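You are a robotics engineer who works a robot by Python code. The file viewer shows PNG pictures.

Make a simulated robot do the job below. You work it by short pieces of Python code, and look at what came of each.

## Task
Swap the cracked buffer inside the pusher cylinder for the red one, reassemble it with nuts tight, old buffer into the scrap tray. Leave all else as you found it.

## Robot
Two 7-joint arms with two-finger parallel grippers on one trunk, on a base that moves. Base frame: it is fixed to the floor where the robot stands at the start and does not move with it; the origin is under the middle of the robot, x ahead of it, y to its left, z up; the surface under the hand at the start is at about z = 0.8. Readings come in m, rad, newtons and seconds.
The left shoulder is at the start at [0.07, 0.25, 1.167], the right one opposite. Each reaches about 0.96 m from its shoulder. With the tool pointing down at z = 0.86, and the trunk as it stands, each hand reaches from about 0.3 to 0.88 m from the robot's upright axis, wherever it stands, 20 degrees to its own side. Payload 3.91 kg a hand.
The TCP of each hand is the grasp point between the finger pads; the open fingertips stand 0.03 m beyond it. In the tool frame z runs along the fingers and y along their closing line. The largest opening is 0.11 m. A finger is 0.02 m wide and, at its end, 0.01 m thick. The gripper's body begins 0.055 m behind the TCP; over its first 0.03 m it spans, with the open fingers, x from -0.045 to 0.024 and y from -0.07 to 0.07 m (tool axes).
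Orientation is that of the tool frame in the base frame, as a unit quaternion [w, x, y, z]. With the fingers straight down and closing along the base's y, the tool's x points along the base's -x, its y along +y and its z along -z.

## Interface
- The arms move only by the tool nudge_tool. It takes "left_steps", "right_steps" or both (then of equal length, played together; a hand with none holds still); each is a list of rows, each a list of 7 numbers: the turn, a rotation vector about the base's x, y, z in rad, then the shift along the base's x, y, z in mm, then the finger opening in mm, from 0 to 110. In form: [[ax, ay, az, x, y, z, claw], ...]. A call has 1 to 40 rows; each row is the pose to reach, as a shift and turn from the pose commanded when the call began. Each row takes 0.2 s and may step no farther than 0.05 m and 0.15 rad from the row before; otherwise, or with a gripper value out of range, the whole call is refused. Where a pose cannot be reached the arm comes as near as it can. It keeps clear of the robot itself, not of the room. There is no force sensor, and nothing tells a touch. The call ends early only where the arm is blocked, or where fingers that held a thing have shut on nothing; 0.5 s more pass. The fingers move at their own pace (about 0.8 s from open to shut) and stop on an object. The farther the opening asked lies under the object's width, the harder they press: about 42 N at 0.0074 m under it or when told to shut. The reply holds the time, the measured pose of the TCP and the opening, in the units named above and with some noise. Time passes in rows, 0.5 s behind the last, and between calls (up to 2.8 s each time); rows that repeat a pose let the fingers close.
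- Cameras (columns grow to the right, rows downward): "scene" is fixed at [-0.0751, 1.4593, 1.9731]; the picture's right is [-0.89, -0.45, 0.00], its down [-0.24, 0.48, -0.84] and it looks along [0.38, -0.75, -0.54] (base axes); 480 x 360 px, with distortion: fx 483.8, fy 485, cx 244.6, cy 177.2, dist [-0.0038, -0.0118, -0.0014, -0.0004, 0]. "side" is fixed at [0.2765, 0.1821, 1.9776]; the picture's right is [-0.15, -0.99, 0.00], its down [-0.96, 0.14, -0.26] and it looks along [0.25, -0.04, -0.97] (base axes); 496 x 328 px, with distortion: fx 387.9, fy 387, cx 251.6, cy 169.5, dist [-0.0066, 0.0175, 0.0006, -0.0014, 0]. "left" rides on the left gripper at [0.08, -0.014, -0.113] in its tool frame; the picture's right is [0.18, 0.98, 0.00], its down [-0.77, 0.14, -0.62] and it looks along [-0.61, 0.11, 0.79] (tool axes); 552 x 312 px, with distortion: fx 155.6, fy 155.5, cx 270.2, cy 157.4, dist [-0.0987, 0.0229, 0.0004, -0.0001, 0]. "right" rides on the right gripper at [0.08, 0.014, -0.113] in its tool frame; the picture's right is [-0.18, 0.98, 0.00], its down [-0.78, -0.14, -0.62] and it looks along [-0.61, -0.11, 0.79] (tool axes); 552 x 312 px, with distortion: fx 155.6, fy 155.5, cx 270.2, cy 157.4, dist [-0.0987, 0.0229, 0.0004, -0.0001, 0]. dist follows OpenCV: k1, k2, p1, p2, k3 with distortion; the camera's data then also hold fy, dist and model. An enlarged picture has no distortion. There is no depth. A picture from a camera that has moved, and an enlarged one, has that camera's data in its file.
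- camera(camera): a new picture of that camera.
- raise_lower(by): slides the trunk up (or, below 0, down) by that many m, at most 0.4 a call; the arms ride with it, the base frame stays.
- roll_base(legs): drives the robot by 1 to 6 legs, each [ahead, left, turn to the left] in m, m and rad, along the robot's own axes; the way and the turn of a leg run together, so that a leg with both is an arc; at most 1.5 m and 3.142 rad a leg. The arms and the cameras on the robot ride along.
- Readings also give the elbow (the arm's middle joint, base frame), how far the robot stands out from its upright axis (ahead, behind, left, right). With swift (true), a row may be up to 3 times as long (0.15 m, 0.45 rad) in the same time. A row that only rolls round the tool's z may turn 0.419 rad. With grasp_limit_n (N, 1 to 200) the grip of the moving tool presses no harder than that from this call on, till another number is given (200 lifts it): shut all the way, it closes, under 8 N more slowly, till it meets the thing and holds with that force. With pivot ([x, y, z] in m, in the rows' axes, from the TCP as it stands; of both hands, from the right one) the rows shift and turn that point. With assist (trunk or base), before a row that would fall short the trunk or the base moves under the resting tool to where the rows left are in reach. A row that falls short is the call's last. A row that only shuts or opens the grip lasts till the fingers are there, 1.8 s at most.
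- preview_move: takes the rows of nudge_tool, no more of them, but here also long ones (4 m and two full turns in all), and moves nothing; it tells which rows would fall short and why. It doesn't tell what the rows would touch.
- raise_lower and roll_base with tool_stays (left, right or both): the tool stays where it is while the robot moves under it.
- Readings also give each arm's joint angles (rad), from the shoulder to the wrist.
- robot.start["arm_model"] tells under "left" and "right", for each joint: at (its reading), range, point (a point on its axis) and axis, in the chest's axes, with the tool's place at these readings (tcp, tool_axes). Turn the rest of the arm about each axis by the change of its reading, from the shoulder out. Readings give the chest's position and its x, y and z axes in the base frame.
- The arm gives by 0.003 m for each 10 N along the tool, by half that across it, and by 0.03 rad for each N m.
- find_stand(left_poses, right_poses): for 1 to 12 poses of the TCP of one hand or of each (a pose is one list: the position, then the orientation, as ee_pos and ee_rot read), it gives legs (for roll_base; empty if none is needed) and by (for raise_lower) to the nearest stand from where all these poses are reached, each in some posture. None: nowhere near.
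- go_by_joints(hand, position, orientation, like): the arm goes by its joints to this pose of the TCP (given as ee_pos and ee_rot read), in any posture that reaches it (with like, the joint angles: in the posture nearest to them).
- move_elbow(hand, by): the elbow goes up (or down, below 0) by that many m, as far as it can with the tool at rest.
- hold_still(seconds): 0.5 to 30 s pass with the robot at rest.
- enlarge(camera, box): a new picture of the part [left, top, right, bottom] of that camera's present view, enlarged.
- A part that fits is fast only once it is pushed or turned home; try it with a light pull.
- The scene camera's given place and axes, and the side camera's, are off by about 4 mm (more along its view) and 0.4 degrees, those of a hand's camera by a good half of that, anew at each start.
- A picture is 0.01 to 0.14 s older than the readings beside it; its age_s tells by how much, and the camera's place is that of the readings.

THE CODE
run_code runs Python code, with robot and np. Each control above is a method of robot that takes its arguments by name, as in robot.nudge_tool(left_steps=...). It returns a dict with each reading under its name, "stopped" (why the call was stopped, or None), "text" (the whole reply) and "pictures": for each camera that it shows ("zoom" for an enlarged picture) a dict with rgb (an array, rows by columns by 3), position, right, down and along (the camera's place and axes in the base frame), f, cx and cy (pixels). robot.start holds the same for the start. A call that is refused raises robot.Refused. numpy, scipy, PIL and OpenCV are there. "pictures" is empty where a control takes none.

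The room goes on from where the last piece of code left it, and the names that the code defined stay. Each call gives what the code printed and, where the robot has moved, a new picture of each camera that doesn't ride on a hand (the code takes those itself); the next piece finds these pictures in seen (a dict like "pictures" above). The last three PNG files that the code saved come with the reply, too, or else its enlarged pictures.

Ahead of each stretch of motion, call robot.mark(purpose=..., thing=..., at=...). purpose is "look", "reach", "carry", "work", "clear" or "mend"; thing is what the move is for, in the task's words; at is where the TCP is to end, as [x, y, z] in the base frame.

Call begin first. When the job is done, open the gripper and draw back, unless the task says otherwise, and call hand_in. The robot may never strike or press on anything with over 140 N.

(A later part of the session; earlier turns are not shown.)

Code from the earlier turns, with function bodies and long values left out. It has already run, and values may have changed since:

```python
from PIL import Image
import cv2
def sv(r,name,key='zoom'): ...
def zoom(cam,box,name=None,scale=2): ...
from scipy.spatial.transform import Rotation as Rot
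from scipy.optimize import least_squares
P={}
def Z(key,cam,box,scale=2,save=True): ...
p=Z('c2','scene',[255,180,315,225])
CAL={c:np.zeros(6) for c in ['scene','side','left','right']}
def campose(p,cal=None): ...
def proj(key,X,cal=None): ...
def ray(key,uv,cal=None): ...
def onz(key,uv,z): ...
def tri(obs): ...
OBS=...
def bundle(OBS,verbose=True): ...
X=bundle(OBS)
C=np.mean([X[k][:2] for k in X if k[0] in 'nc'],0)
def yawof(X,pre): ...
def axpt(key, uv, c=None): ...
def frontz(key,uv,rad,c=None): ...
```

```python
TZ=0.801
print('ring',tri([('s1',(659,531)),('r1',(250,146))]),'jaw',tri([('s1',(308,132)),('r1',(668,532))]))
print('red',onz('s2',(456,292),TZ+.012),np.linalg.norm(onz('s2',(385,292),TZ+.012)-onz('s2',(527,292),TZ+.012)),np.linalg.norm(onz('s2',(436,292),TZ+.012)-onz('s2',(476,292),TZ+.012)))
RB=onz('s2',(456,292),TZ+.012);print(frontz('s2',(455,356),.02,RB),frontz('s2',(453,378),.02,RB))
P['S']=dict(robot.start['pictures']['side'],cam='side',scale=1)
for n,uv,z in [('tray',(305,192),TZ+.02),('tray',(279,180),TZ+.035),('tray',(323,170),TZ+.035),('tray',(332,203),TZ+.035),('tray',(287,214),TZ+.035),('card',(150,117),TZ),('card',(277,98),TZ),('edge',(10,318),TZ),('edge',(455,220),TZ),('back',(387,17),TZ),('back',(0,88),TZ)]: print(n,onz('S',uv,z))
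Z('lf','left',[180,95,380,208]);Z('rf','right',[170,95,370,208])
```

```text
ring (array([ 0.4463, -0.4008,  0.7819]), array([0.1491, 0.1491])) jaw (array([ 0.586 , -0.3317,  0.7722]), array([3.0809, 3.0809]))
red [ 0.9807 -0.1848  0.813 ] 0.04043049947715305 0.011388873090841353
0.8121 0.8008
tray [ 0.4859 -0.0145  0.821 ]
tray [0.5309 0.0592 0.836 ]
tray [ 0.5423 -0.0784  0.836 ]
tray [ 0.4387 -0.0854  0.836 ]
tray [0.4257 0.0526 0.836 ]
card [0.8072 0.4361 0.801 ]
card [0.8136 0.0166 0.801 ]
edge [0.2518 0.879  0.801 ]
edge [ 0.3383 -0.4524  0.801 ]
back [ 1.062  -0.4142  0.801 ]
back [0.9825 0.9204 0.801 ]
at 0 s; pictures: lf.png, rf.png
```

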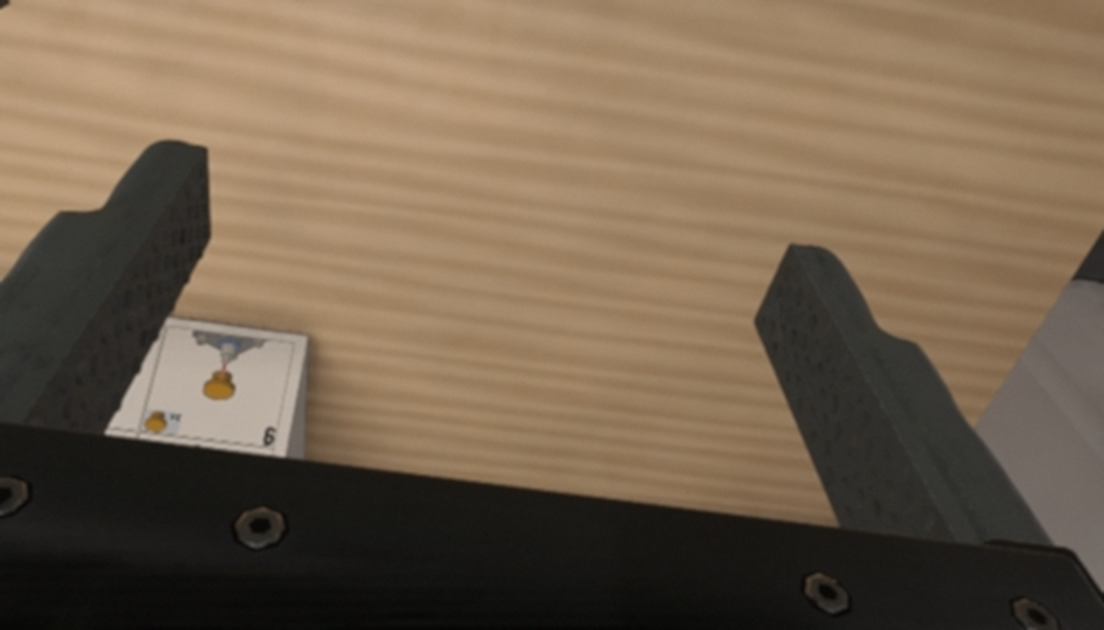

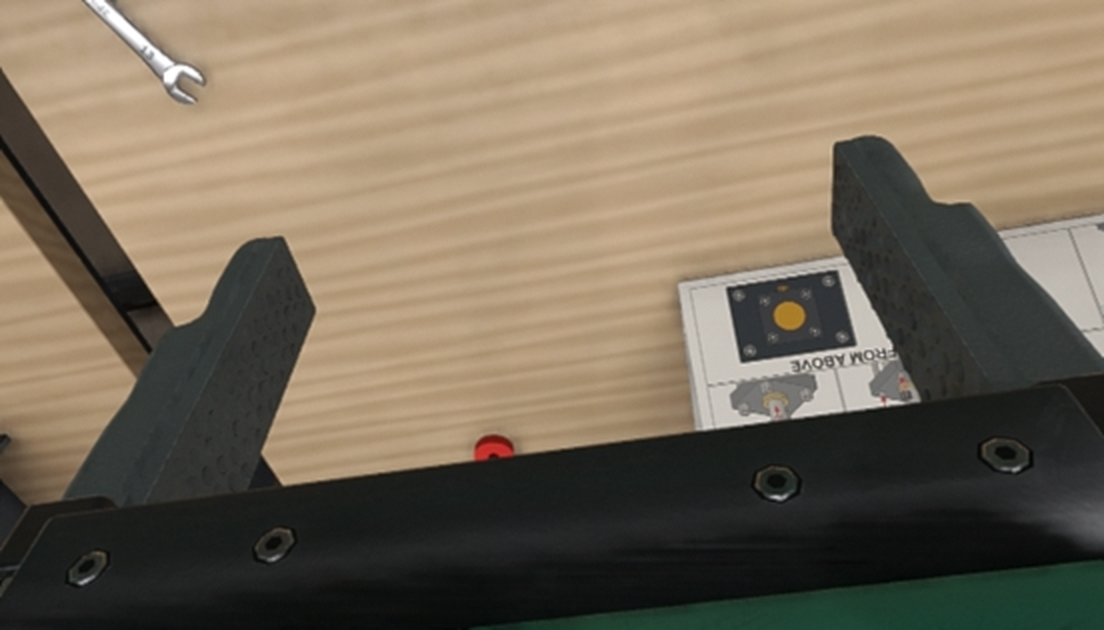

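```python
def ZA(key,cam,box,n=4,scale=2,gain=1.0):
    ps=[Z(key,cam,box,scale,False) for _ in range(n)];p=dict(ps[-1])
    for k in('position','right','down','along'):p[k]=np.mean([q[k] for q in ps],0)
    p['rgb']=np.mean([q['rgb'] for q in ps],0).astype(np.uint8);P[key]=p
    a=(255*(p['rgb']/255.)**(1/gain)).astype(np.uint8)
    im=Image.fromarray(a); im.resize((im.width*scale,im.height*scale),Image.LANCZOS).save(key+'.png');return p
ZA('k1','side',[130,34,172,64]);ZA('k2','side',[146,62,206,92]);ZA('k3','side',[148,88,190,116])
rs=[robot.camera(camera='left') for _ in range(6)]
print(rs[0]['text'],rs[0].keys())
for r in rs:print(r['pictures']['left']['position'],r['pictures']['left']['along'])
st=robot.start
def q2R(q):return Rot.from_quat([q[1],q[2],q[3],q[0]])
for h,key,pts in[('left','lf',[(207,148),(211,237),(791,243),(755,320)]),('right','rf',[(284,236),(316,310),(834,143),(832,230)])]:
    R=q2R(st[h+'_ee_rot']).as_matrix();t=np.array(st[h+'_ee_pos'])
    for uv in pts:
        for cal in (None,{h:np.zeros(6)}):
            c,d=ray(key,uv,cal);c=R.T@(c-t);d=R.T@d;print(h,(c+d*(0.03-c[2])/d[2])*1000,end='   ')
        print()
```

```text
taken dict_keys(['stopped', 'text', 'taken', 'pictures'])
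[0.3901 0.5138 1.3335] [ 0.6051  0.11   -0.7885]
[0.3901 0.5138 1.3335] [ 0.6051  0.11   -0.7885]
[0.3901 0.5138 1.3335] [ 0.6051  0.11   -0.7885]
[0.3901 0.5138 1.3335] [ 0.6051  0.11   -0.7885]
[0.3901 0.5138 1.3335] [ 0.6051  0.11   -0.7885]
[0.3901 0.5138 1.3335] [ 0.6051  0.11   -0.7885]
left [  9.7789 -55.4111  30.    ]   left [  8.8661 -56.536   30.    ]   
left [ -9.2613 -55.2803  30.    ]   left [-10.512  -56.4257  30.    ]   
left [10.1029 58.3572 30.    ]   left [ 9.1209 59.1123 30.    ]   
left [-9.139 58.388 30.   ]   left [-10.4634  59.151   30.    ]   
right [  8.0576 -54.7509  30.    ]   right [  8.7827 -53.7002  30.    ]   
right [-10.807  -54.9537  30.    ]   right [ -9.662  -53.8498  30.    ]   
right [ 8.3998 55.5146 30.    ]   right [ 9.3185 54.2552 30.    ]   
right [-10.7644  55.6759  30.    ]   right [-9.4071 54.4271 30.    ]
at 0 s; pictures: k1.png, k2.png, k3.png
```

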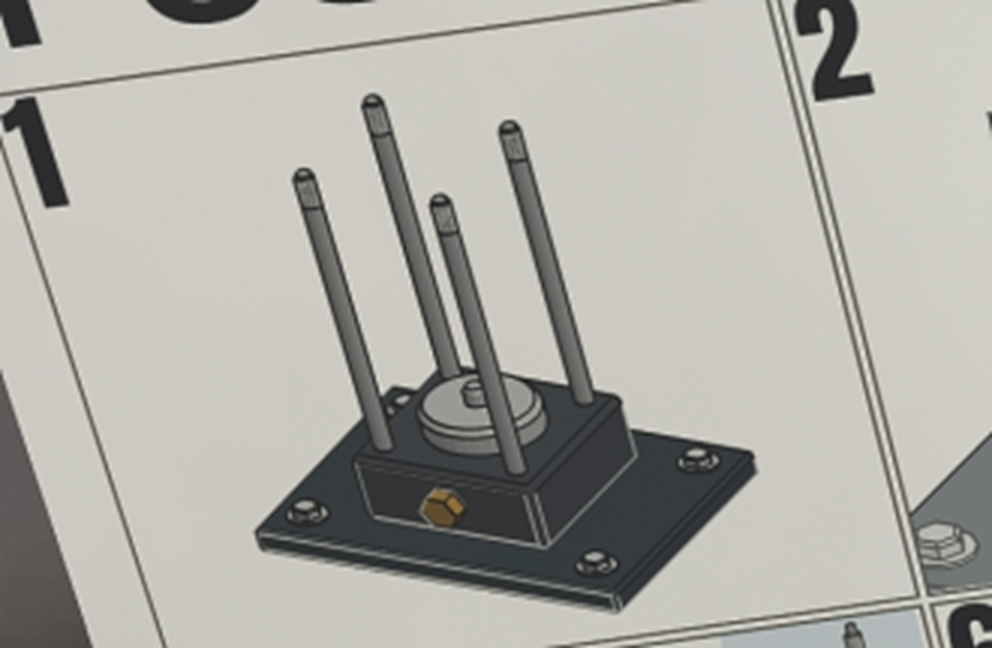

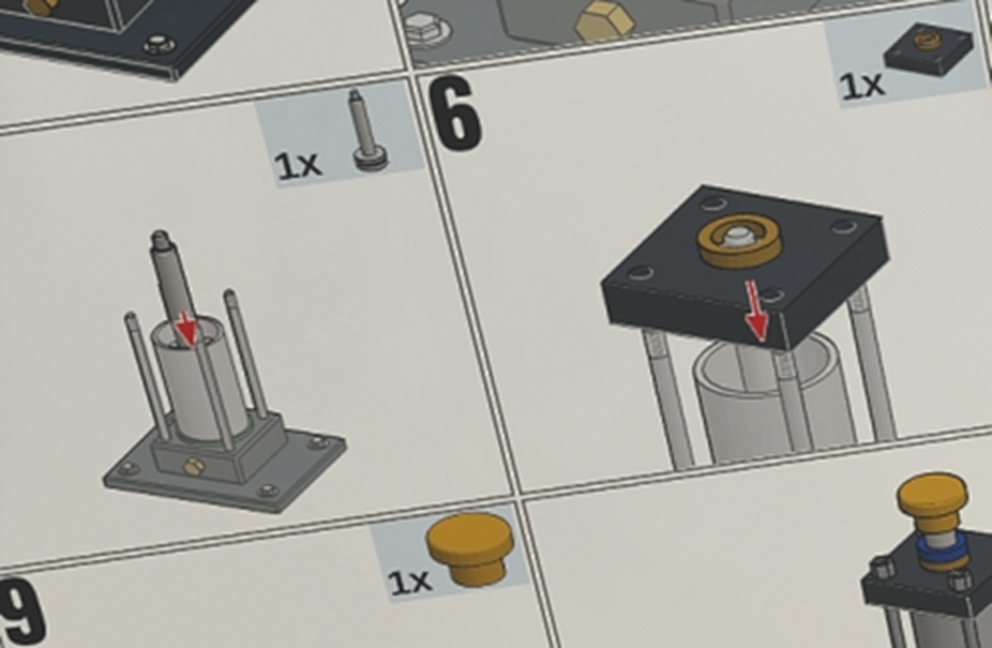

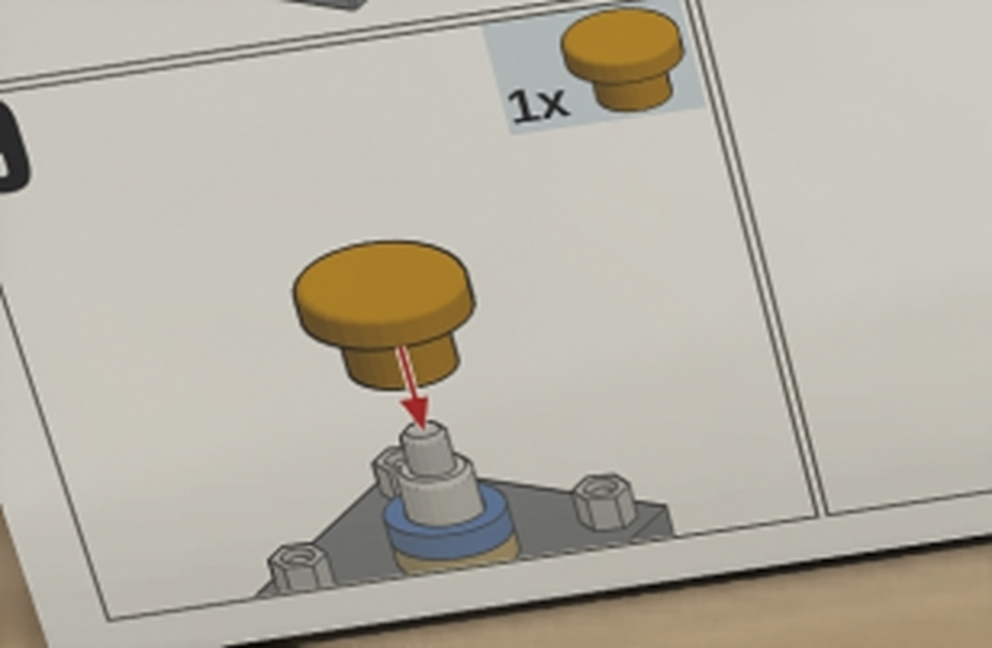

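```python
R0=Rot.from_matrix(np.diag([-1.,1,-1]))
def RY(deg):return Rot.from_euler('z',deg,degrees=True)*R0
S=dict(robot.start);LOG=[]
CMD={h:dict(p=np.array(S[h+'_ee_pos']),R=q2R(S[h+'_ee_rot']),g=110.) for h in('left','right')}
def upd(r):
    for k,v in r.items():
        if k!='pictures':S[k]=v
    LOG.append({k:v for k,v in r.items() if k!='pictures'})
def meas(h):return np.array(S[h+'_ee_pos']),q2R(S[h+'_ee_rot'])
def show(h):
    p,R=meas(h);e=(R*CMD[h]['R'].inv()).as_rotvec()
    print(f"t={S['t']} {h} p={p} err_mm={np.round((p-CMD[h]['p'])*1000,1)} rot_err_deg={np.round(np.degrees(e),2)} w={S[h+'_gripper_width']*1000:.1f} q={np.round(S[h+'_joint angles'],2)} stop={S['stopped']}")
def rows_of(h,poses):
    c=CMD[h];return [[*map(float,(R*c['R'].inv()).as_rotvec()),*map(float,(np.array(p)-c['p'])*1000),float(g)] for p,R,g in poses]
def play(h,poses,quiet=False,**kw):
    for i in range(0,len(poses),40):
        ch=poses[i:i+40];r=robot.nudge_tool(**{h+'_steps':rows_of(h,ch)},**kw);upd(r)
        CMD[h]=dict(p=np.array(ch[-1][0],float),R=ch[-1][1],g=ch[-1][2])
        if r['stopped']:
            print('STOPPED',r['text']);show(h);raise RuntimeError('stopped')
    if not quiet:show(h)
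    return r
def path(h,wps,v=0.04,w=0.13,blend=0.0,start=None,ease=True):
    # wps: (p,R,g); flowing path through the waypoints, corners rounded by blend (in rows)
    c=start or (CMD[h]['p'],CMD[h]['R'],CMD[h]['g']);W=[c]
    for p,R,g in wps:W.append((W[-1][0] if p is None else np.array(p,float),W[-1][1] if R is None else R,W[-1][2] if g is None else g))
    T=np.r_[0,np.cumsum([max(np.linalg.norm(b[0]-a[0])/v,(b[1]*a[1].inv()).magnitude()/w,1e-3) for a,b in zip(W,W[1:])])]
    def at(t):
        t=min(max(t,0),T[-1]);i=min(np.searchsorted(T,t,'right')-1,len(W)-2);f=(t-T[i])/(T[i+1]-T[i]);a,b=W[i],W[i+1]
        return a[0]+(b[0]-a[0])*f,Rot.from_rotvec((b[1]*a[1].inv()).as_rotvec()*f)*a[1],a[2]+(b[2]-a[2])*f
    n=1
    while True:
        d=np.array([min(1,(i+1)/2.5,(n-i)/3.) if ease else 1 for i in range(n)])
        if d.sum()>=T[-1]-1e-9:break
        n+=1
    out=[]
    for t in np.cumsum(d)/d.sum()*T[-1]:
        p,R,g=at(t);b=min(blend,t,T[-1]-t)
        if b>1e-6:p=np.mean([at(t+x)[0] for x in np.linspace(-b,b,9)],0)
        out.append((p,R,g))
    return out
def go(h,wps,v=0.04,w=0.13,blend=0.0,quiet=False,**kw):return play(h,path(h,wps,v,w,blend),quiet,**kw)
def grip(h,g,**kw):return play(h,[(CMD[h]['p'],CMD[h]['R'],g)],**kw)
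def mark(purpose,thing,at):robot.mark(purpose=purpose,thing=thing,at=[float(a) for a in at])
def prev(h,poses):return robot.preview_move(**{h+'_steps':rows_of(h,poses)})['text']
def look(key,cam,Xc,half=None,n=1,scale=2,gain=1.0):
    p=robot.camera(camera=cam)['pictures'][cam];H,W_=p['rgb'].shape[:2]
    c,R=campose(dict(p,cam=cam));q=(np.array(Xc)-c)@R
    uv=cv2.projectPoints(q.reshape(1,3),np.zeros(3),np.zeros(3),np.array([[p['f'],0,p['cx']],[0,p['fy'],p['cy']],[0,0,1]]),np.array(p['dist']))[0].ravel()
    hw=half or W_/12;hh=hw*H/W_
    u=min(max(uv[0],hw),W_-hw);v=min(max(uv[1],hh),H-hh)
    z=ZA(key,cam,[round(u-hw),round(v-hh),round(u+hw),round(v+hh)],n,scale,gain)
    z['S']={k:v for k,v in S.items() if k not in('pictures','arm_model')};return z
tgt=[C[0],C[1],1.095]
pp=path('left',[([C[0],C[1]+0.01,1.15],RY(4),66),(tgt,None,64)],blend=1.0)
print(prev('left',pp))
mark('reach','yellow knob of the pusher cylinder',tgt)
r=play('left',pp);print(r['text'])
look('l1','left',[*C,0.97],70);look('l1b','left',[*C,0.82],60);look('c3','scene',[*C,1.04])
```

```text
every row is in reach
t=3.2 left p=[0.4917 0.2742 1.0943] err_mm=[ 0.1 -2.2 -0.7] rot_err_deg=[-0.11 -0.12 -0.33] w=64.8 q=[-0.55  2.37  0.62  2.05  2.14 -1.2   0.9 ] stop=None
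t: 3.2
left_ee_pos: [0.4917, 0.2742, 1.0943]
left_ee_rot: [0.001, -0.032, 0.999, -0.001]
left_gripper_width: 0.0648
left_joint angles: [-0.55, 2.37, 0.616, 2.053, 2.136, -1.203, 0.897]
left_elbow: [0.2399, 0.5219, 1.4123]
right_ee_pos: [0.4994, -0.0338, 1.2639]
right_ee_rot: [-0.001, -0.001, 1.0, 0.0]
right_gripper_width: 0.1099
right_joint angles: [1.883, 0.33, -1.19, 1.634, -1.213, 2.012, -1.7]
right_elbow: [0.4311, -0.3645, 1.2944]
left joints allow a turn about the tool's z of: [4.014, -2.269]
trunk travel left (down, up): [-0.602, 0.338]
robot x, y, heading: [0.0014, 0.0021, -0.001]
stands out: [0.547, 0.29, 0.608, 0.438]
chest position: [0.0035, 0.0013, 1.1664]
chest axes: [[1.0, 0.0, -0.0036], [0.0, 1.0, -0.0009], [0.0036, 0.0009, 1.0]]
at 3 s; pictures: scene, side, l1.png, l1b.png, c3.png
```

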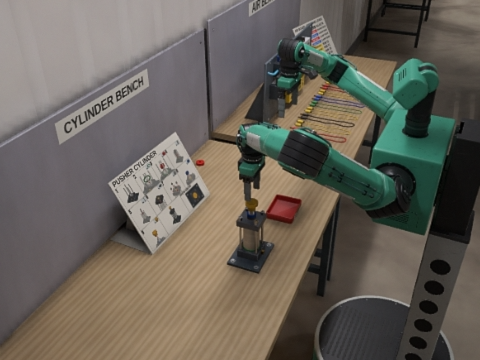

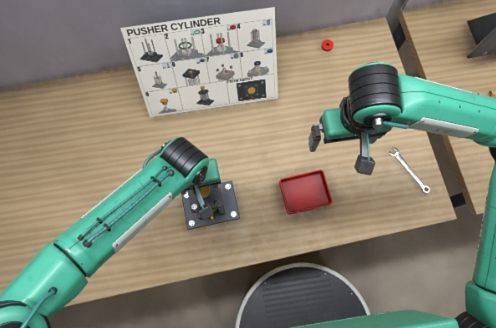

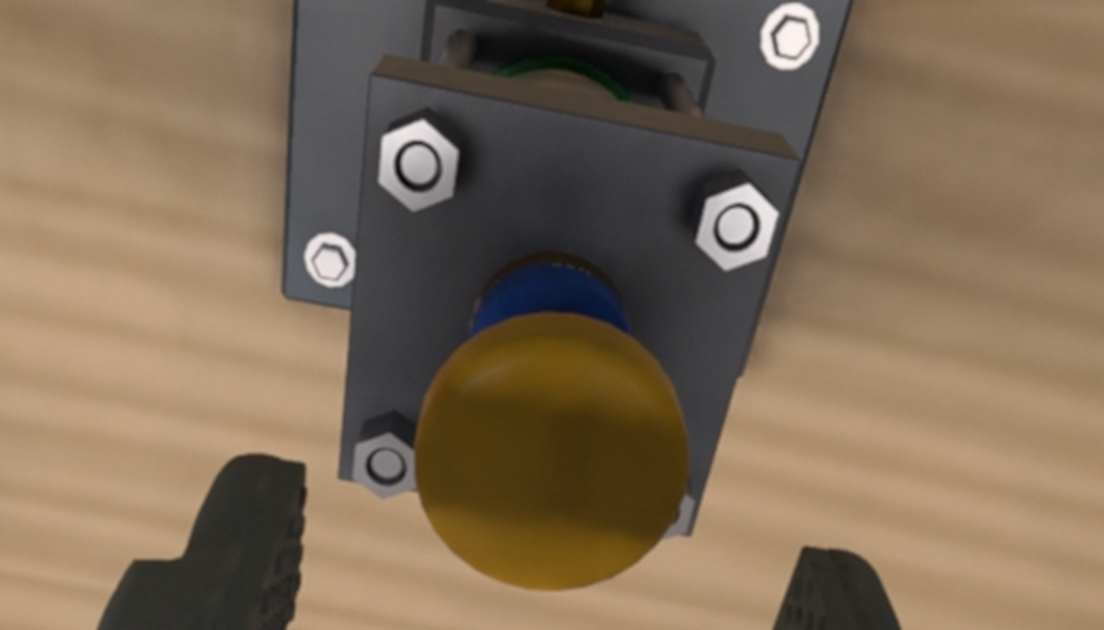

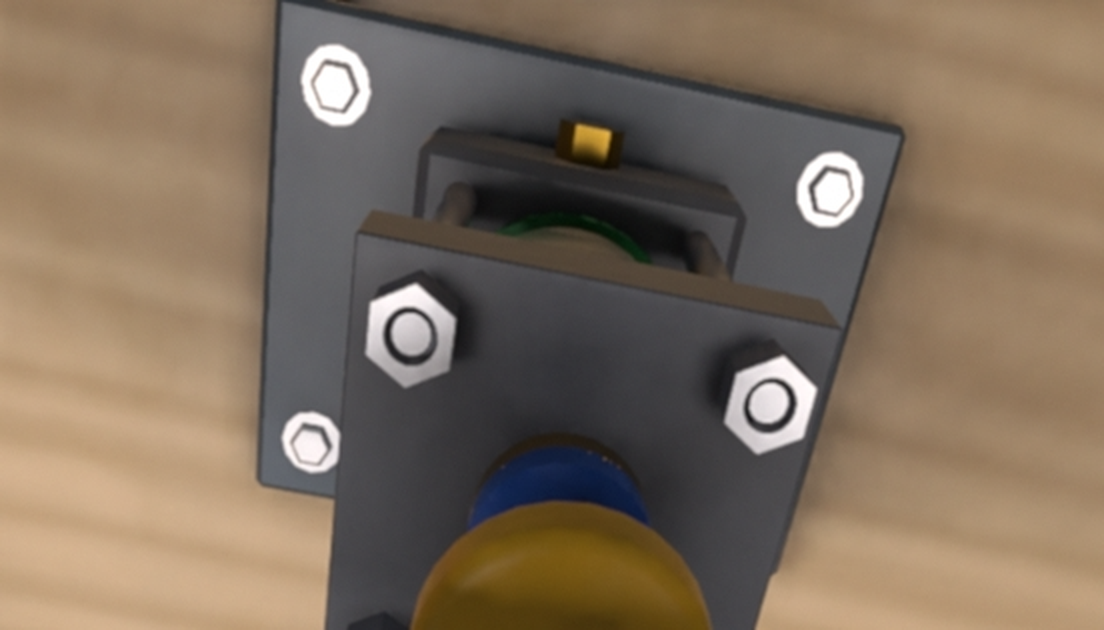

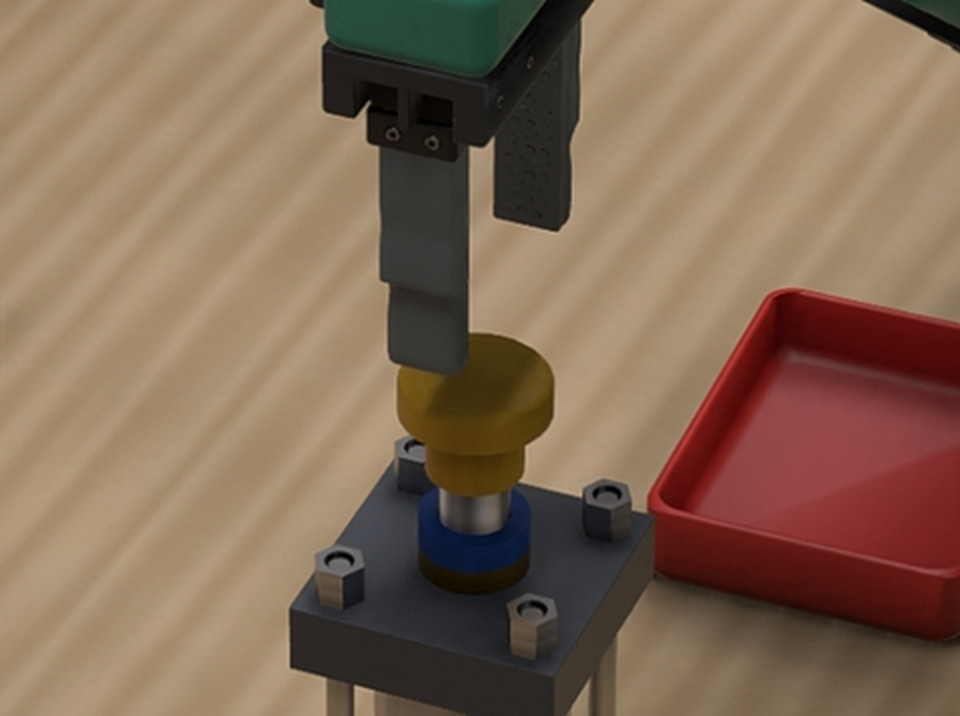

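```python
def rawpose(p):
    R=np.array([p['right'],p['down'],p['along']]).T;U,_,Vt=np.linalg.svd(R);return np.array(p['position']),U@Vt
for key,h,s in[('lf','left',robot.start),('l1','left',S),('rf','right',robot.start)]:
    c,R=rawpose(P[key]);Rt=q2R(s[h+'_ee_rot']).as_matrix();print(key,Rt.T@(c-s[h+'_ee_pos']),(Rt.T@R).T.ravel(),s[h+'_ee_rot'])
for i in range(2):
    p=robot.camera(camera='left')['pictures']['left'];print(p['position'],P['l1']['position'],P['l1b']['position'])
p=robot.camera(camera='right')['pictures']['right'];c,R=rawpose(p);Rt=q2R(S['right_ee_rot']).as_matrix();print(Rt.T@(c-S['right_ee_pos']),(Rt.T@R).T.ravel())
look('l2','left',[*C,0.95],80);look('l2f','left',[*C,1.07],75)
```

```text
lf [ 0.0814 -0.0151 -0.1125] [ 0.179   0.9838  0.0004 -0.7745  0.1412 -0.6166 -0.6067  0.11    0.7873] [-0.001, 0.0, 1.0, 0.0]
l1 [ 0.0811 -0.0154 -0.1139] [ 0.179   0.9839  0.0003 -0.7764  0.1414 -0.6142 -0.6043  0.1097  0.7892] [0.001, -0.032, 0.999, -0.001]
rf [ 0.0804  0.0144 -0.1122] [-0.1786  0.9839  0.0007 -0.7751 -0.1403 -0.6161 -0.6061 -0.1106  0.7877] [-0.001, -0.001, 1.0, 0.0]
[0.4115 0.2539 1.2081] [0.4115 0.2539 1.2081] [0.4115 0.2539 1.2081]
[0.4115 0.2539 1.2081] [0.4115 0.2539 1.2081] [0.4115 0.2539 1.2081]
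[ 0.0803  0.0145 -0.1123] [-0.1786  0.9839  0.0017 -0.7757 -0.1397 -0.6154 -0.6053 -0.1112  0.7882]
at 3 s; pictures: l2.png, l2f.png
```

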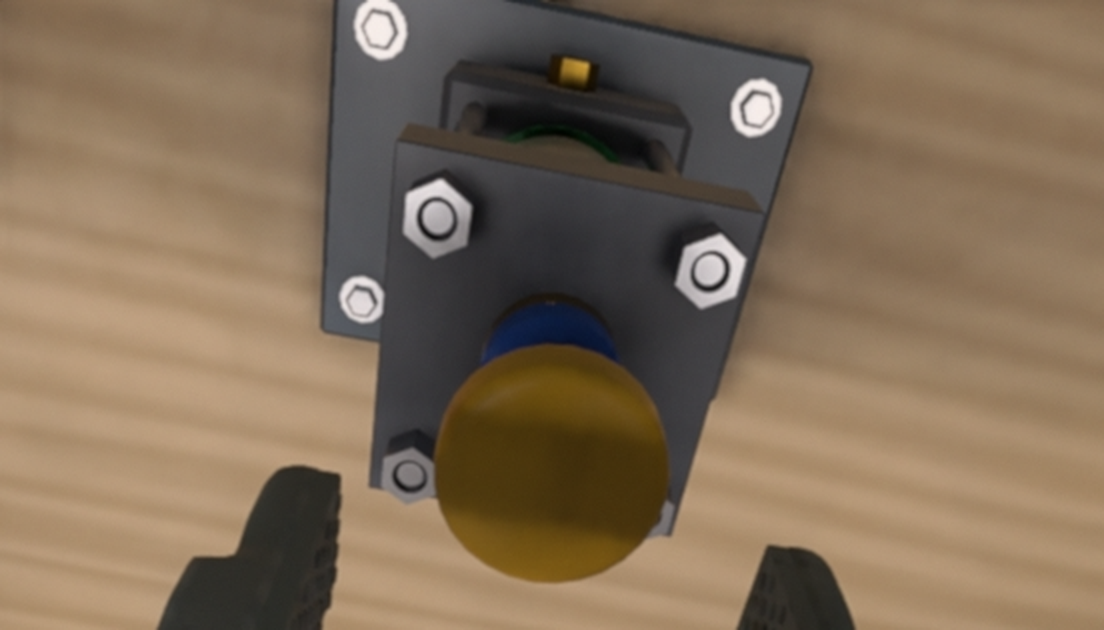

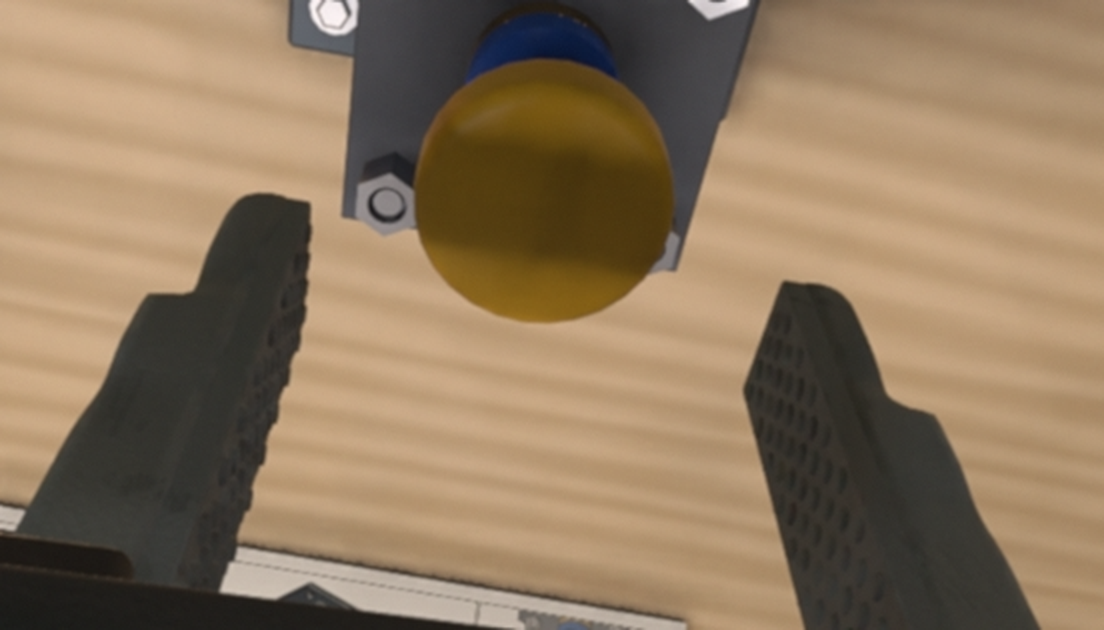

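```python
def nomcam(h):
    s=-1 if h=='left' else 1
    a=np.array([-0.6051,-s*0.110,0.7885]);a/=np.linalg.norm(a);r=np.array([-s*0.110,0.6051,0]);r/=np.linalg.norm(r)
    return np.array([0.0797,s*0.0145,-0.113]),np.array([r,np.cross(a,r),a]).T
def toolof(p,h):
    c,R=rawpose(p);t,Rc=nomcam(h);Rt=R@Rc.T;return c-Rt@t,Rt
def tool(h):return toolof(robot.camera(camera=h)['pictures'][h],h)
ST={}   # stand name -> (hand, pos, R)
ST['L0']=('left',*toolof(P['l0'],'left'));ST['R0']=('right',*toolof(P['r0'],'right'));ST['L1']=('left',*toolof(P['l1'],'left'))
PS={'l0':'L0','lf':'L0','r0':'R0','rf':'R0','r1':'R0','l1':'L1','l1b':'L1','l2':'L1','l2f':'L1'}
for n,uv in dict(nNR=(418,165),nNL=(736,227),nFR=(386,465),cNR=(370,74),cNL=(799,158),cFR=(338,479),cFL=(691,536)).items():OBS[n].append(('l1',uv))
for n,uv in dict(bNR=(334,87),bNL=(831,191),bFR=(310,444)).items():OBS[n].append(('l1b',uv))
# finger tip inner corners: (pic, stand, sx, sy, width, uv)
FO=[('lf','L0',1,-1,.11,(207,148)),('lf','L0',-1,-1,.11,(211,237)),('lf','L0',1,1,.11,(791,243)),('lf','L0',-1,1,.11,(755,320)),
('rf','R0',1,-1,.11,(284,236)),('rf','R0',-1,-1,.11,(316,310)),('rf','R0',1,1,.11,(834,143)),('rf','R0',-1,1,.11,(832,230)),
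('l2f','L1',1,-1,.0648,(310,202)),('l2f','L1',1,1,.0648,(783,281)),('l2f','L1',-1,1,.0648,(743,388)),
('c3','L1',-1,-1,.0648,(494,217)),('c3','L1',1,-1,.0648,(559,231))]
M=dict(cx=C[0],cy=C[1],yaw=np.radians(4),zn=.9825,zc=.970,zb=.8165,an=.029,ac=.04,bx=.0435,by=.064,fw=.0096,fy=0.,fz=.03)
SG=dict(FL=(1,1),FR=(1,-1),NL=(-1,1),NR=(-1,-1))
def loc(x,y,z,m=None):
    m=m or M;c,s=np.cos(m['yaw']),np.sin(m['yaw']);return np.array([m['cx']+c*x-s*y,m['cy']+s*x+c*y,z])
def mp(n,m=None):
    m=m or M;sx,sy=SG[n[1:]]
    return {'n':lambda:loc(sx*m['an'],sy*m['an'],m['zn'],m),'c':lambda:loc(sx*m['ac'],sy*m['ac'],m['zc'],m),'b':lambda:loc(sx*m['bx'],sy*m['by'],m['zb'],m),'t':lambda:loc(sx*m['an'],sy*m['an'],m.get('zt',m['zn']),m)}[n[0]]()
SE={}
def bundle2(sp=.0003,sr=.001,verbose=True):
    cams=list(CAL);mk=list(M);sk=list(ST)
    x0=np.r_[np.concatenate([CAL[c] for c in cams]),[M[k] for k in mk],np.concatenate([SE.get(s,np.zeros(6)) for s in sk])]
    def un(x):return {c:x[6*i:6*i+6] for i,c in enumerate(cams)},dict(zip(mk,x[24:24+len(mk)])),dict(zip(sk,x[24+len(mk):].reshape(-1,6)))
    def res(x,det=False):
        cal,m,se=un(x);r=[];D=[]
        for c in cams:
            k=1 if c in('scene','side') else .55
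            r+=list(cal[c][:3]/(0.004*k))+list(cal[c][3:]/(np.array([.0025,.0025,.006])*k))
        for s in sk:r+=list(se[s][:3]/sr)+list(se[s][3:]/sp)
        r+=[m['fy']/.0003,(m['fz']-.03)/.0004,(m['fw']-.0097)/.0005]
        def pj(k,Xw):
            if k in PS:
                s=PS[k];Xw=Xw-se[s][3:]-np.cross(se[s][:3],Xw-ST[s][1])
            return proj(k,Xw,cal)
        for n in OBS:
            Xi=mp(n,m)
            for k,uv in OBS[n]:e=pj(k,Xi)-uv;r+=list(e/1.0);D.append((n,k,e))
        for k,s,sx,sy,w,uv in FO:
            d=ST[s][2]@np.array([sx*m['fw'],sy*(w/2+m['fy']),m['fz']]);e=pj(k,ST[s][1]+se[s][3:]+d+np.cross(se[s][:3],d))-uv;r+=list(e/1.3);D.append(('f',k,e))
        return D if det else np.array(r)
    s=least_squares(res,x0,x_scale=1e-3,max_nfev=8);cal,m,se=un(s.x);CAL.update(cal);M.update(m);SE.update(se)
    if verbose:
        D=res(s.x,True);print('cost',s.cost,'rms px',np.sqrt(np.mean([e**2 for _,_,e in D])),[(n,k,np.round(e,1)) for n,k,e in D if np.abs(e).max()>2])
        for c in cams:print(c,CAL[c]*1000)
        print({k:round(float(v),4) for k,v in M.items()})
        for k in sk:print(k,np.round(SE[k]*1000,2))
bundle2();print(ST['L1'][1],S['left_ee_pos'],CMD['left']['p'])
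```

```text
cost 52.098538644254425 rms px 0.7599890487877309 [('cNL', 'c0', array([-0.8, -2.3])), ('cNL', 'l0', array([-2.2,  0.4]))]
scene [-3.3086  2.0827  1.2401  0.5466 -0.0204  5.289 ]
side [ 0.6446  2.2595 -0.8332  0.2888  0.8011  4.2756]
left [ 1.4383 -1.8329 -0.0327 -1.0635 -2.5002  3.9515]
right [-3.8225 -3.5993  2.9486 -0.1523 -0.6973 -5.0665]
{'cx': 0.4911, 'cy': 0.2748, 'yaw': 0.0667, 'zn': 0.9823, 'zc': 0.97, 'zb': 0.8161, 'an': 0.0289, 'ac': 0.0397, 'bx': 0.0434, 'by': 0.0637, 'fw': 0.0095, 'fy': 0.0008, 'fz': 0.0298}
L0 [-0.42  0.17  0.2  -0.11 -0.36  0.18]
R0 [-0.38 -0.92 -1.04  0.22 -0.23 -0.  ]
L1 [ 0.44  0.04 -0.23 -0.1   0.61 -0.16]
[0.4902 0.2732 1.0951] [0.4917, 0.2742, 1.0943] [0.4916 0.2764 1.095 ]
at 3 s; pictures: none, as the robot has not moved
```

```python
import inspect
tgt=[0.4926,0.2774,1.048]
mark('reach','yellow knob',tgt)
go('left',[(tgt,None,58)],v=0.025);print(tool('left')[0])
p=look('l3','left',[*C,1.0],85);ST['L3']=('left',*toolof(p,'left'));PS['l3']='L3';w3=S['left_gripper_width']
grip('left',0);print(tool('left')[0])
look('l4','left',[*C,1.0],85);look('c4','scene',[*C,1.01])
```

```text
t=4.5 left p=[0.491  0.2763 1.0498] err_mm=[-1.6 -1.1  1.8] rot_err_deg=[ 0.   -0.11  0.01] w=57.3 q=[-0.66  2.34  0.63  2.09  2.01 -1.15  0.97] stop=None
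[0.4912 0.2755 1.0483]
t=5.6 left p=[0.4906 0.2759 1.0481] err_mm=[-2.  -1.5  0.1] rot_err_deg=[-0.23 -0.12 -0.1 ] w=41.4 q=[-0.66  2.33  0.63  2.09  2.02 -1.14  0.97] stop=None
[0.4894 0.2751 1.0481]
at 6 s; pictures: scene, side, l3.png, l4.png, c4.png
```

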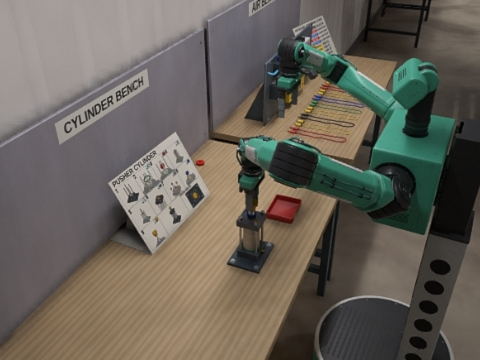

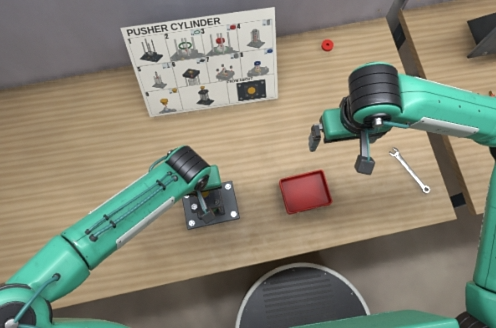

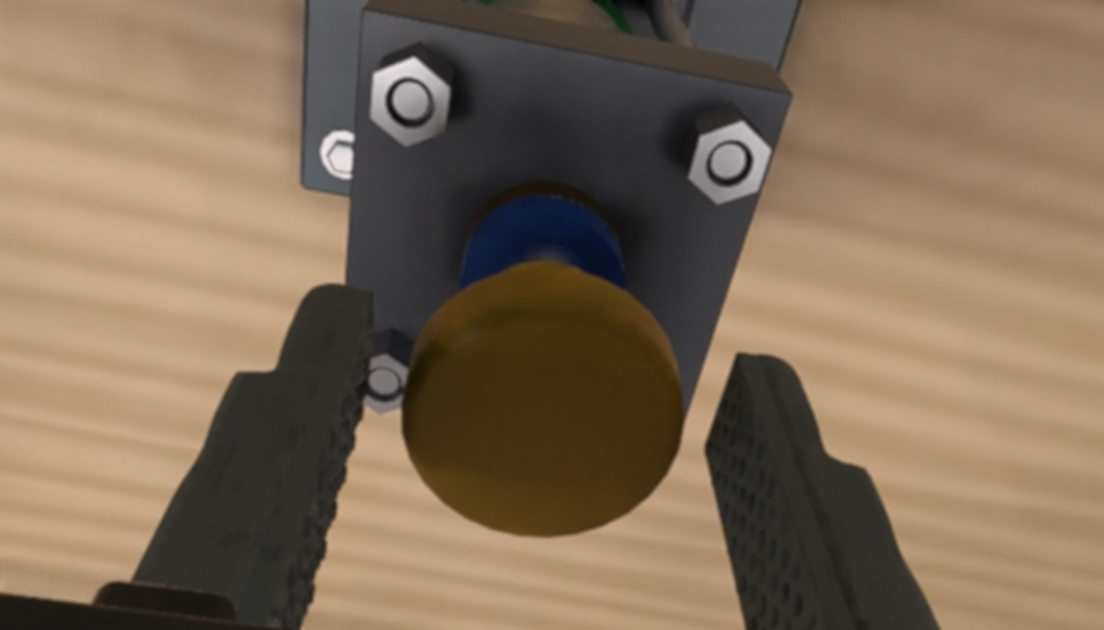

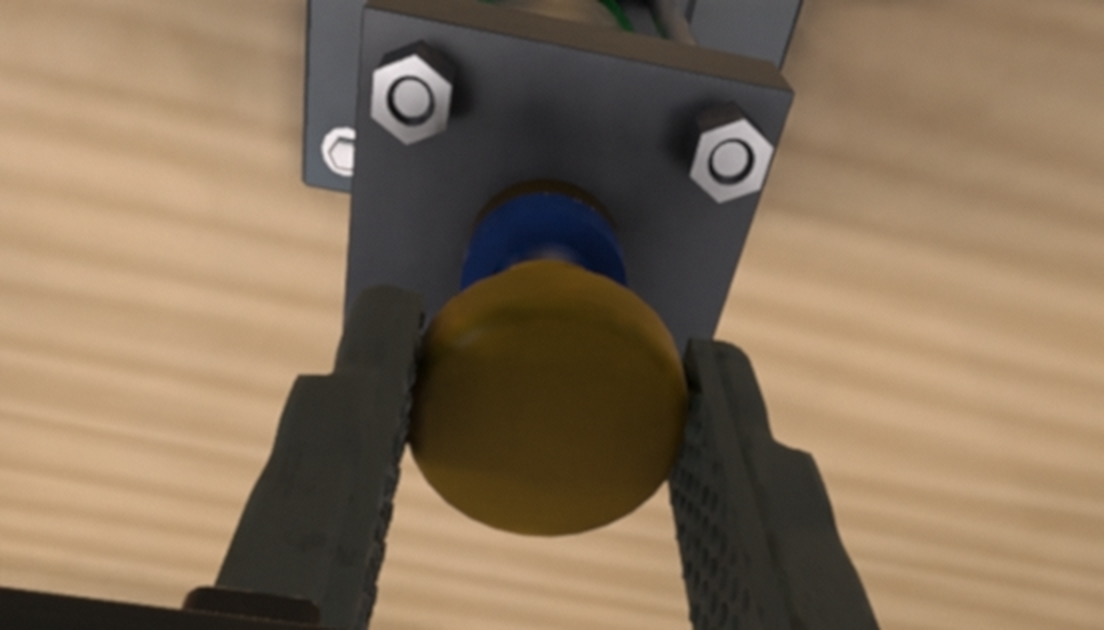

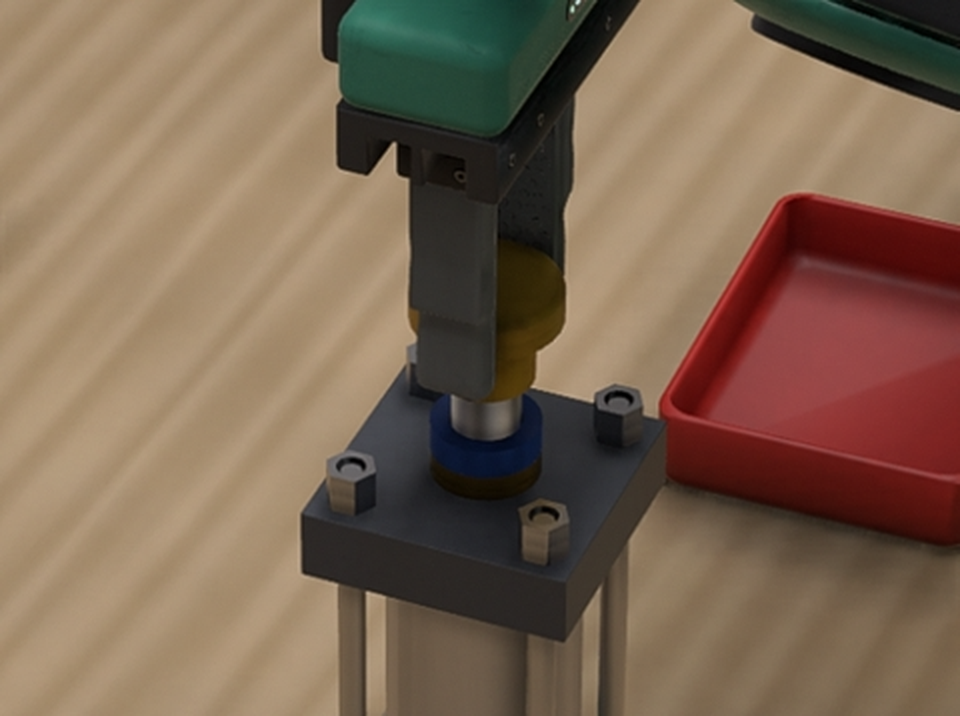

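```python
KNOB_GRIP=CMD['left']['p'].copy()
tgt=KNOB_GRIP+[0,0,0.012]
mark('work','yellow knob',tgt)
go('left',[(tgt,None,0)],v=0.005);print(tool('left')[0])
look('l5','left',[*C,1.0],85);look('c5','scene',[*C,1.01])
```

```text
t=7.1 left p=[0.4905 0.276  1.0607] err_mm=[-2.1 -1.4  0.7] rot_err_deg=[-0.23 -0.01 -0.1 ] w=41.4 q=[-0.64  2.33  0.64  2.08  2.04 -1.17  0.96] stop=None
[0.4907 0.2755 1.0604]
at 7 s; pictures: scene, side, l5.png, c5.png
```

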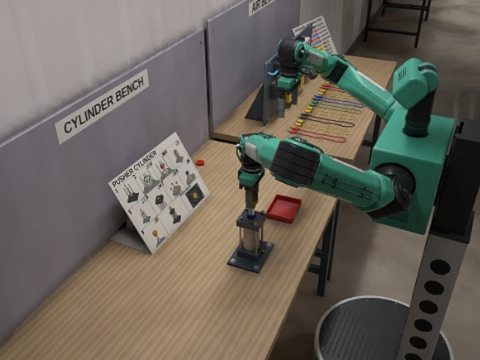

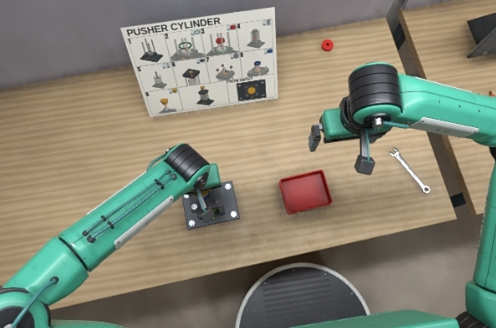

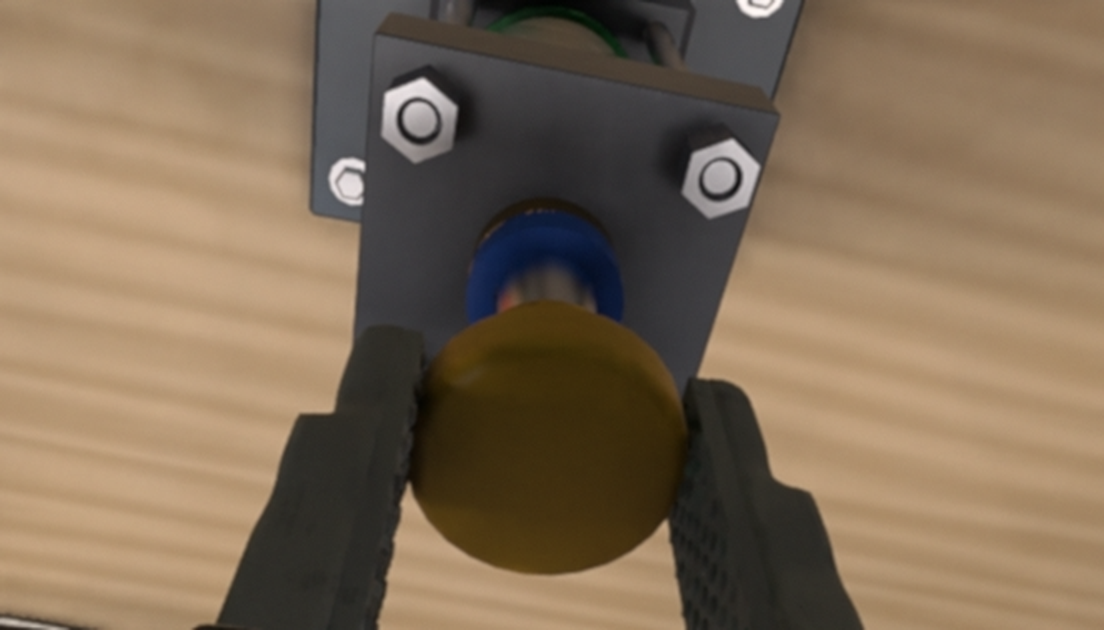

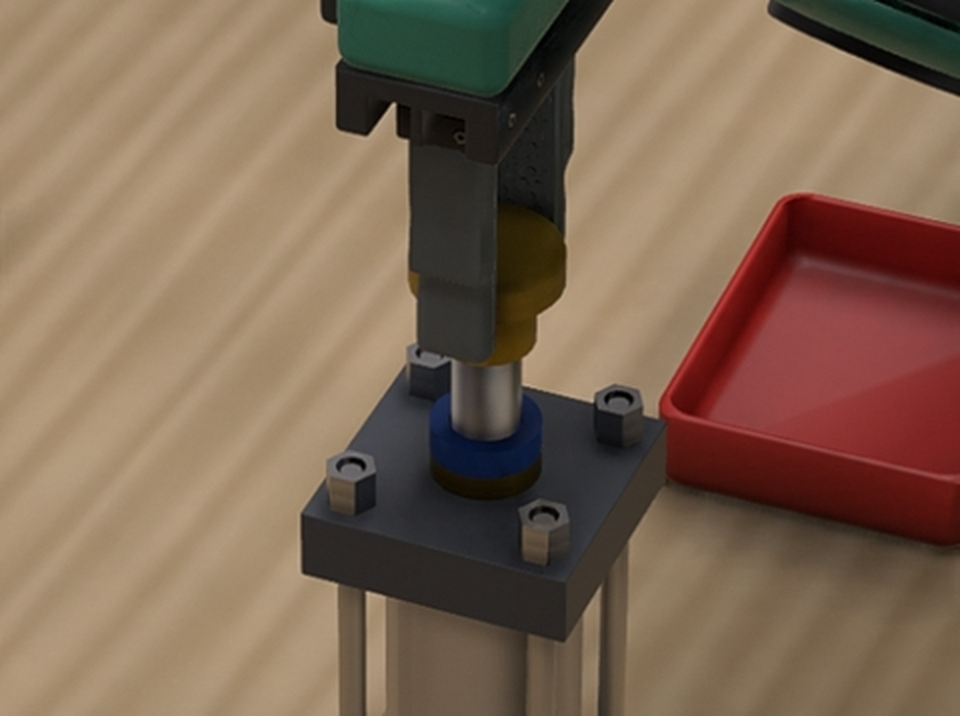

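```python
tgt=KNOB_GRIP+[0,0,0.056]
mark('work','yellow knob',tgt)
go('left',[(tgt,None,0)],v=0.009);print(tool('left')[0])
look('l6','left',[*C,1.02],85);look('c6','scene',[*C,1.03])
```

```text
t=8.7 left p=[0.4902 0.2755 1.1043] err_mm=[-2.4 -1.9  0.3] rot_err_deg=[-0.23 -0.01 -0.1 ] w=41.4 q=[-0.57  2.33  0.67  2.05  2.12 -1.26  0.92] stop=None
[0.4907 0.2755 1.1032]
at 9 s; pictures: scene, side, l6.png, c6.png
```

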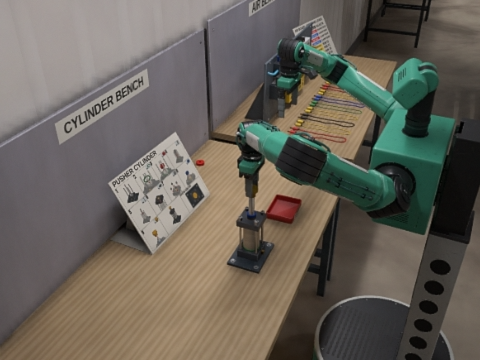

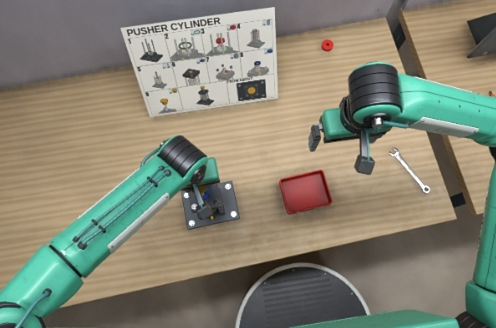

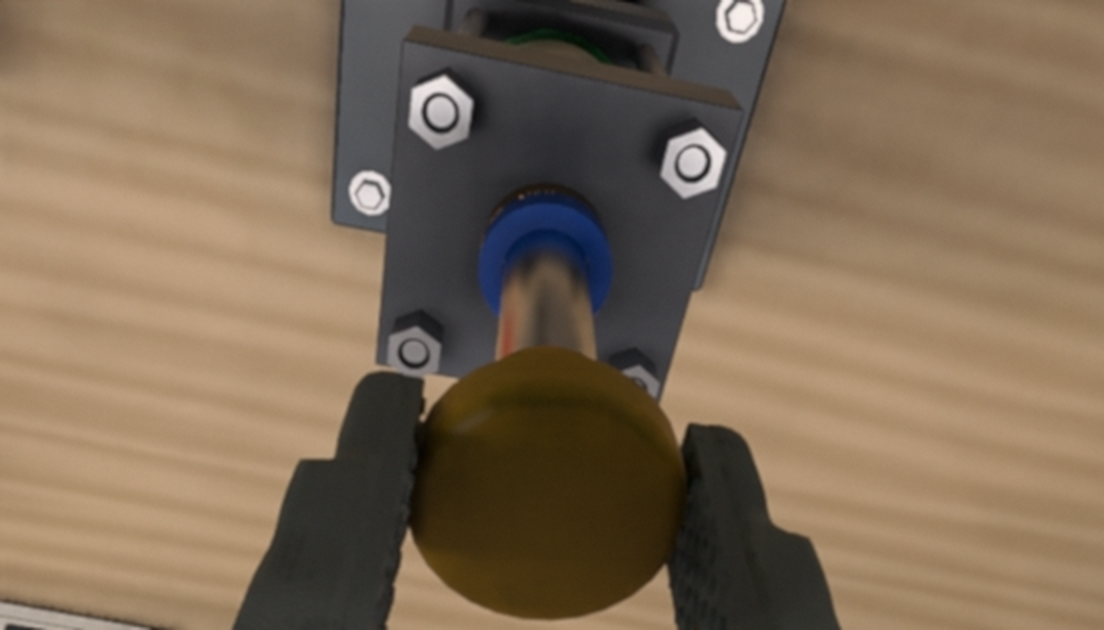

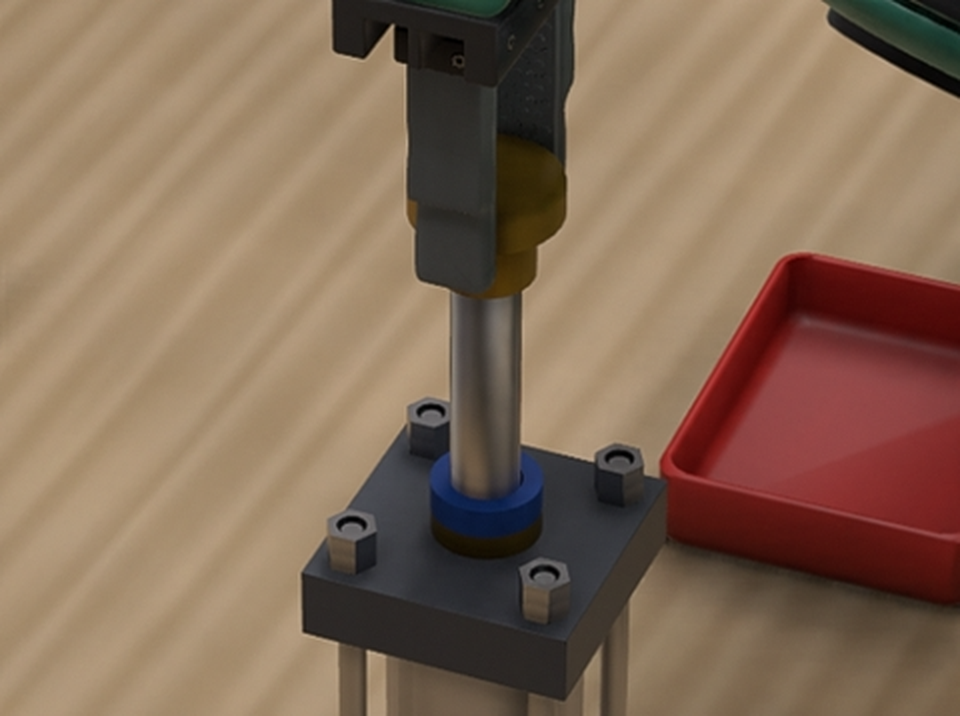

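```python
ST['L6']=('left',*toolof(P['l6'],'left'));PS['l6']='L6'
for n,uv in dict(nNR=(441,112),nNL=(692,162),nFR=(414,352),cNR=(403,39),cNL=(743,109),cFR=(376,363),bNL=(740,19),bFR=(369,193)).items():OBS[n].append(('l6',uv))
for n,uv in dict(nNR=(410,101),nNL=(729,162),nFR=(384,382),cNR=(362,9),cNL=(792,94)).items():OBS[n].append(('l3',uv))
FO+=[('l3','L3',1,-1,w3,(373,291)),('l3','L3',1,1,w3,(738,353)),('l3','L3',-1,1,w3,(705,448))]
tgt=KNOB_GRIP+[0,0,0.068]
mark('work','yellow knob',tgt)
go('left',[(tgt,None,0)],v=0.005);print(tool('left')[0])
look('c6','scene',[*C,1.04])
```

```text
t=10.1 left p=[0.49   0.2759 1.1173] err_mm=[-2.6 -1.5  1.3] rot_err_deg=[-0.23 -0.01 -0.1 ] w=41.4 q=[-0.55  2.33  0.68  2.04  2.14 -1.28  0.91] stop=None
[0.4894 0.2756 1.1175]
at 10 s; pictures: scene, side, c6.png
```

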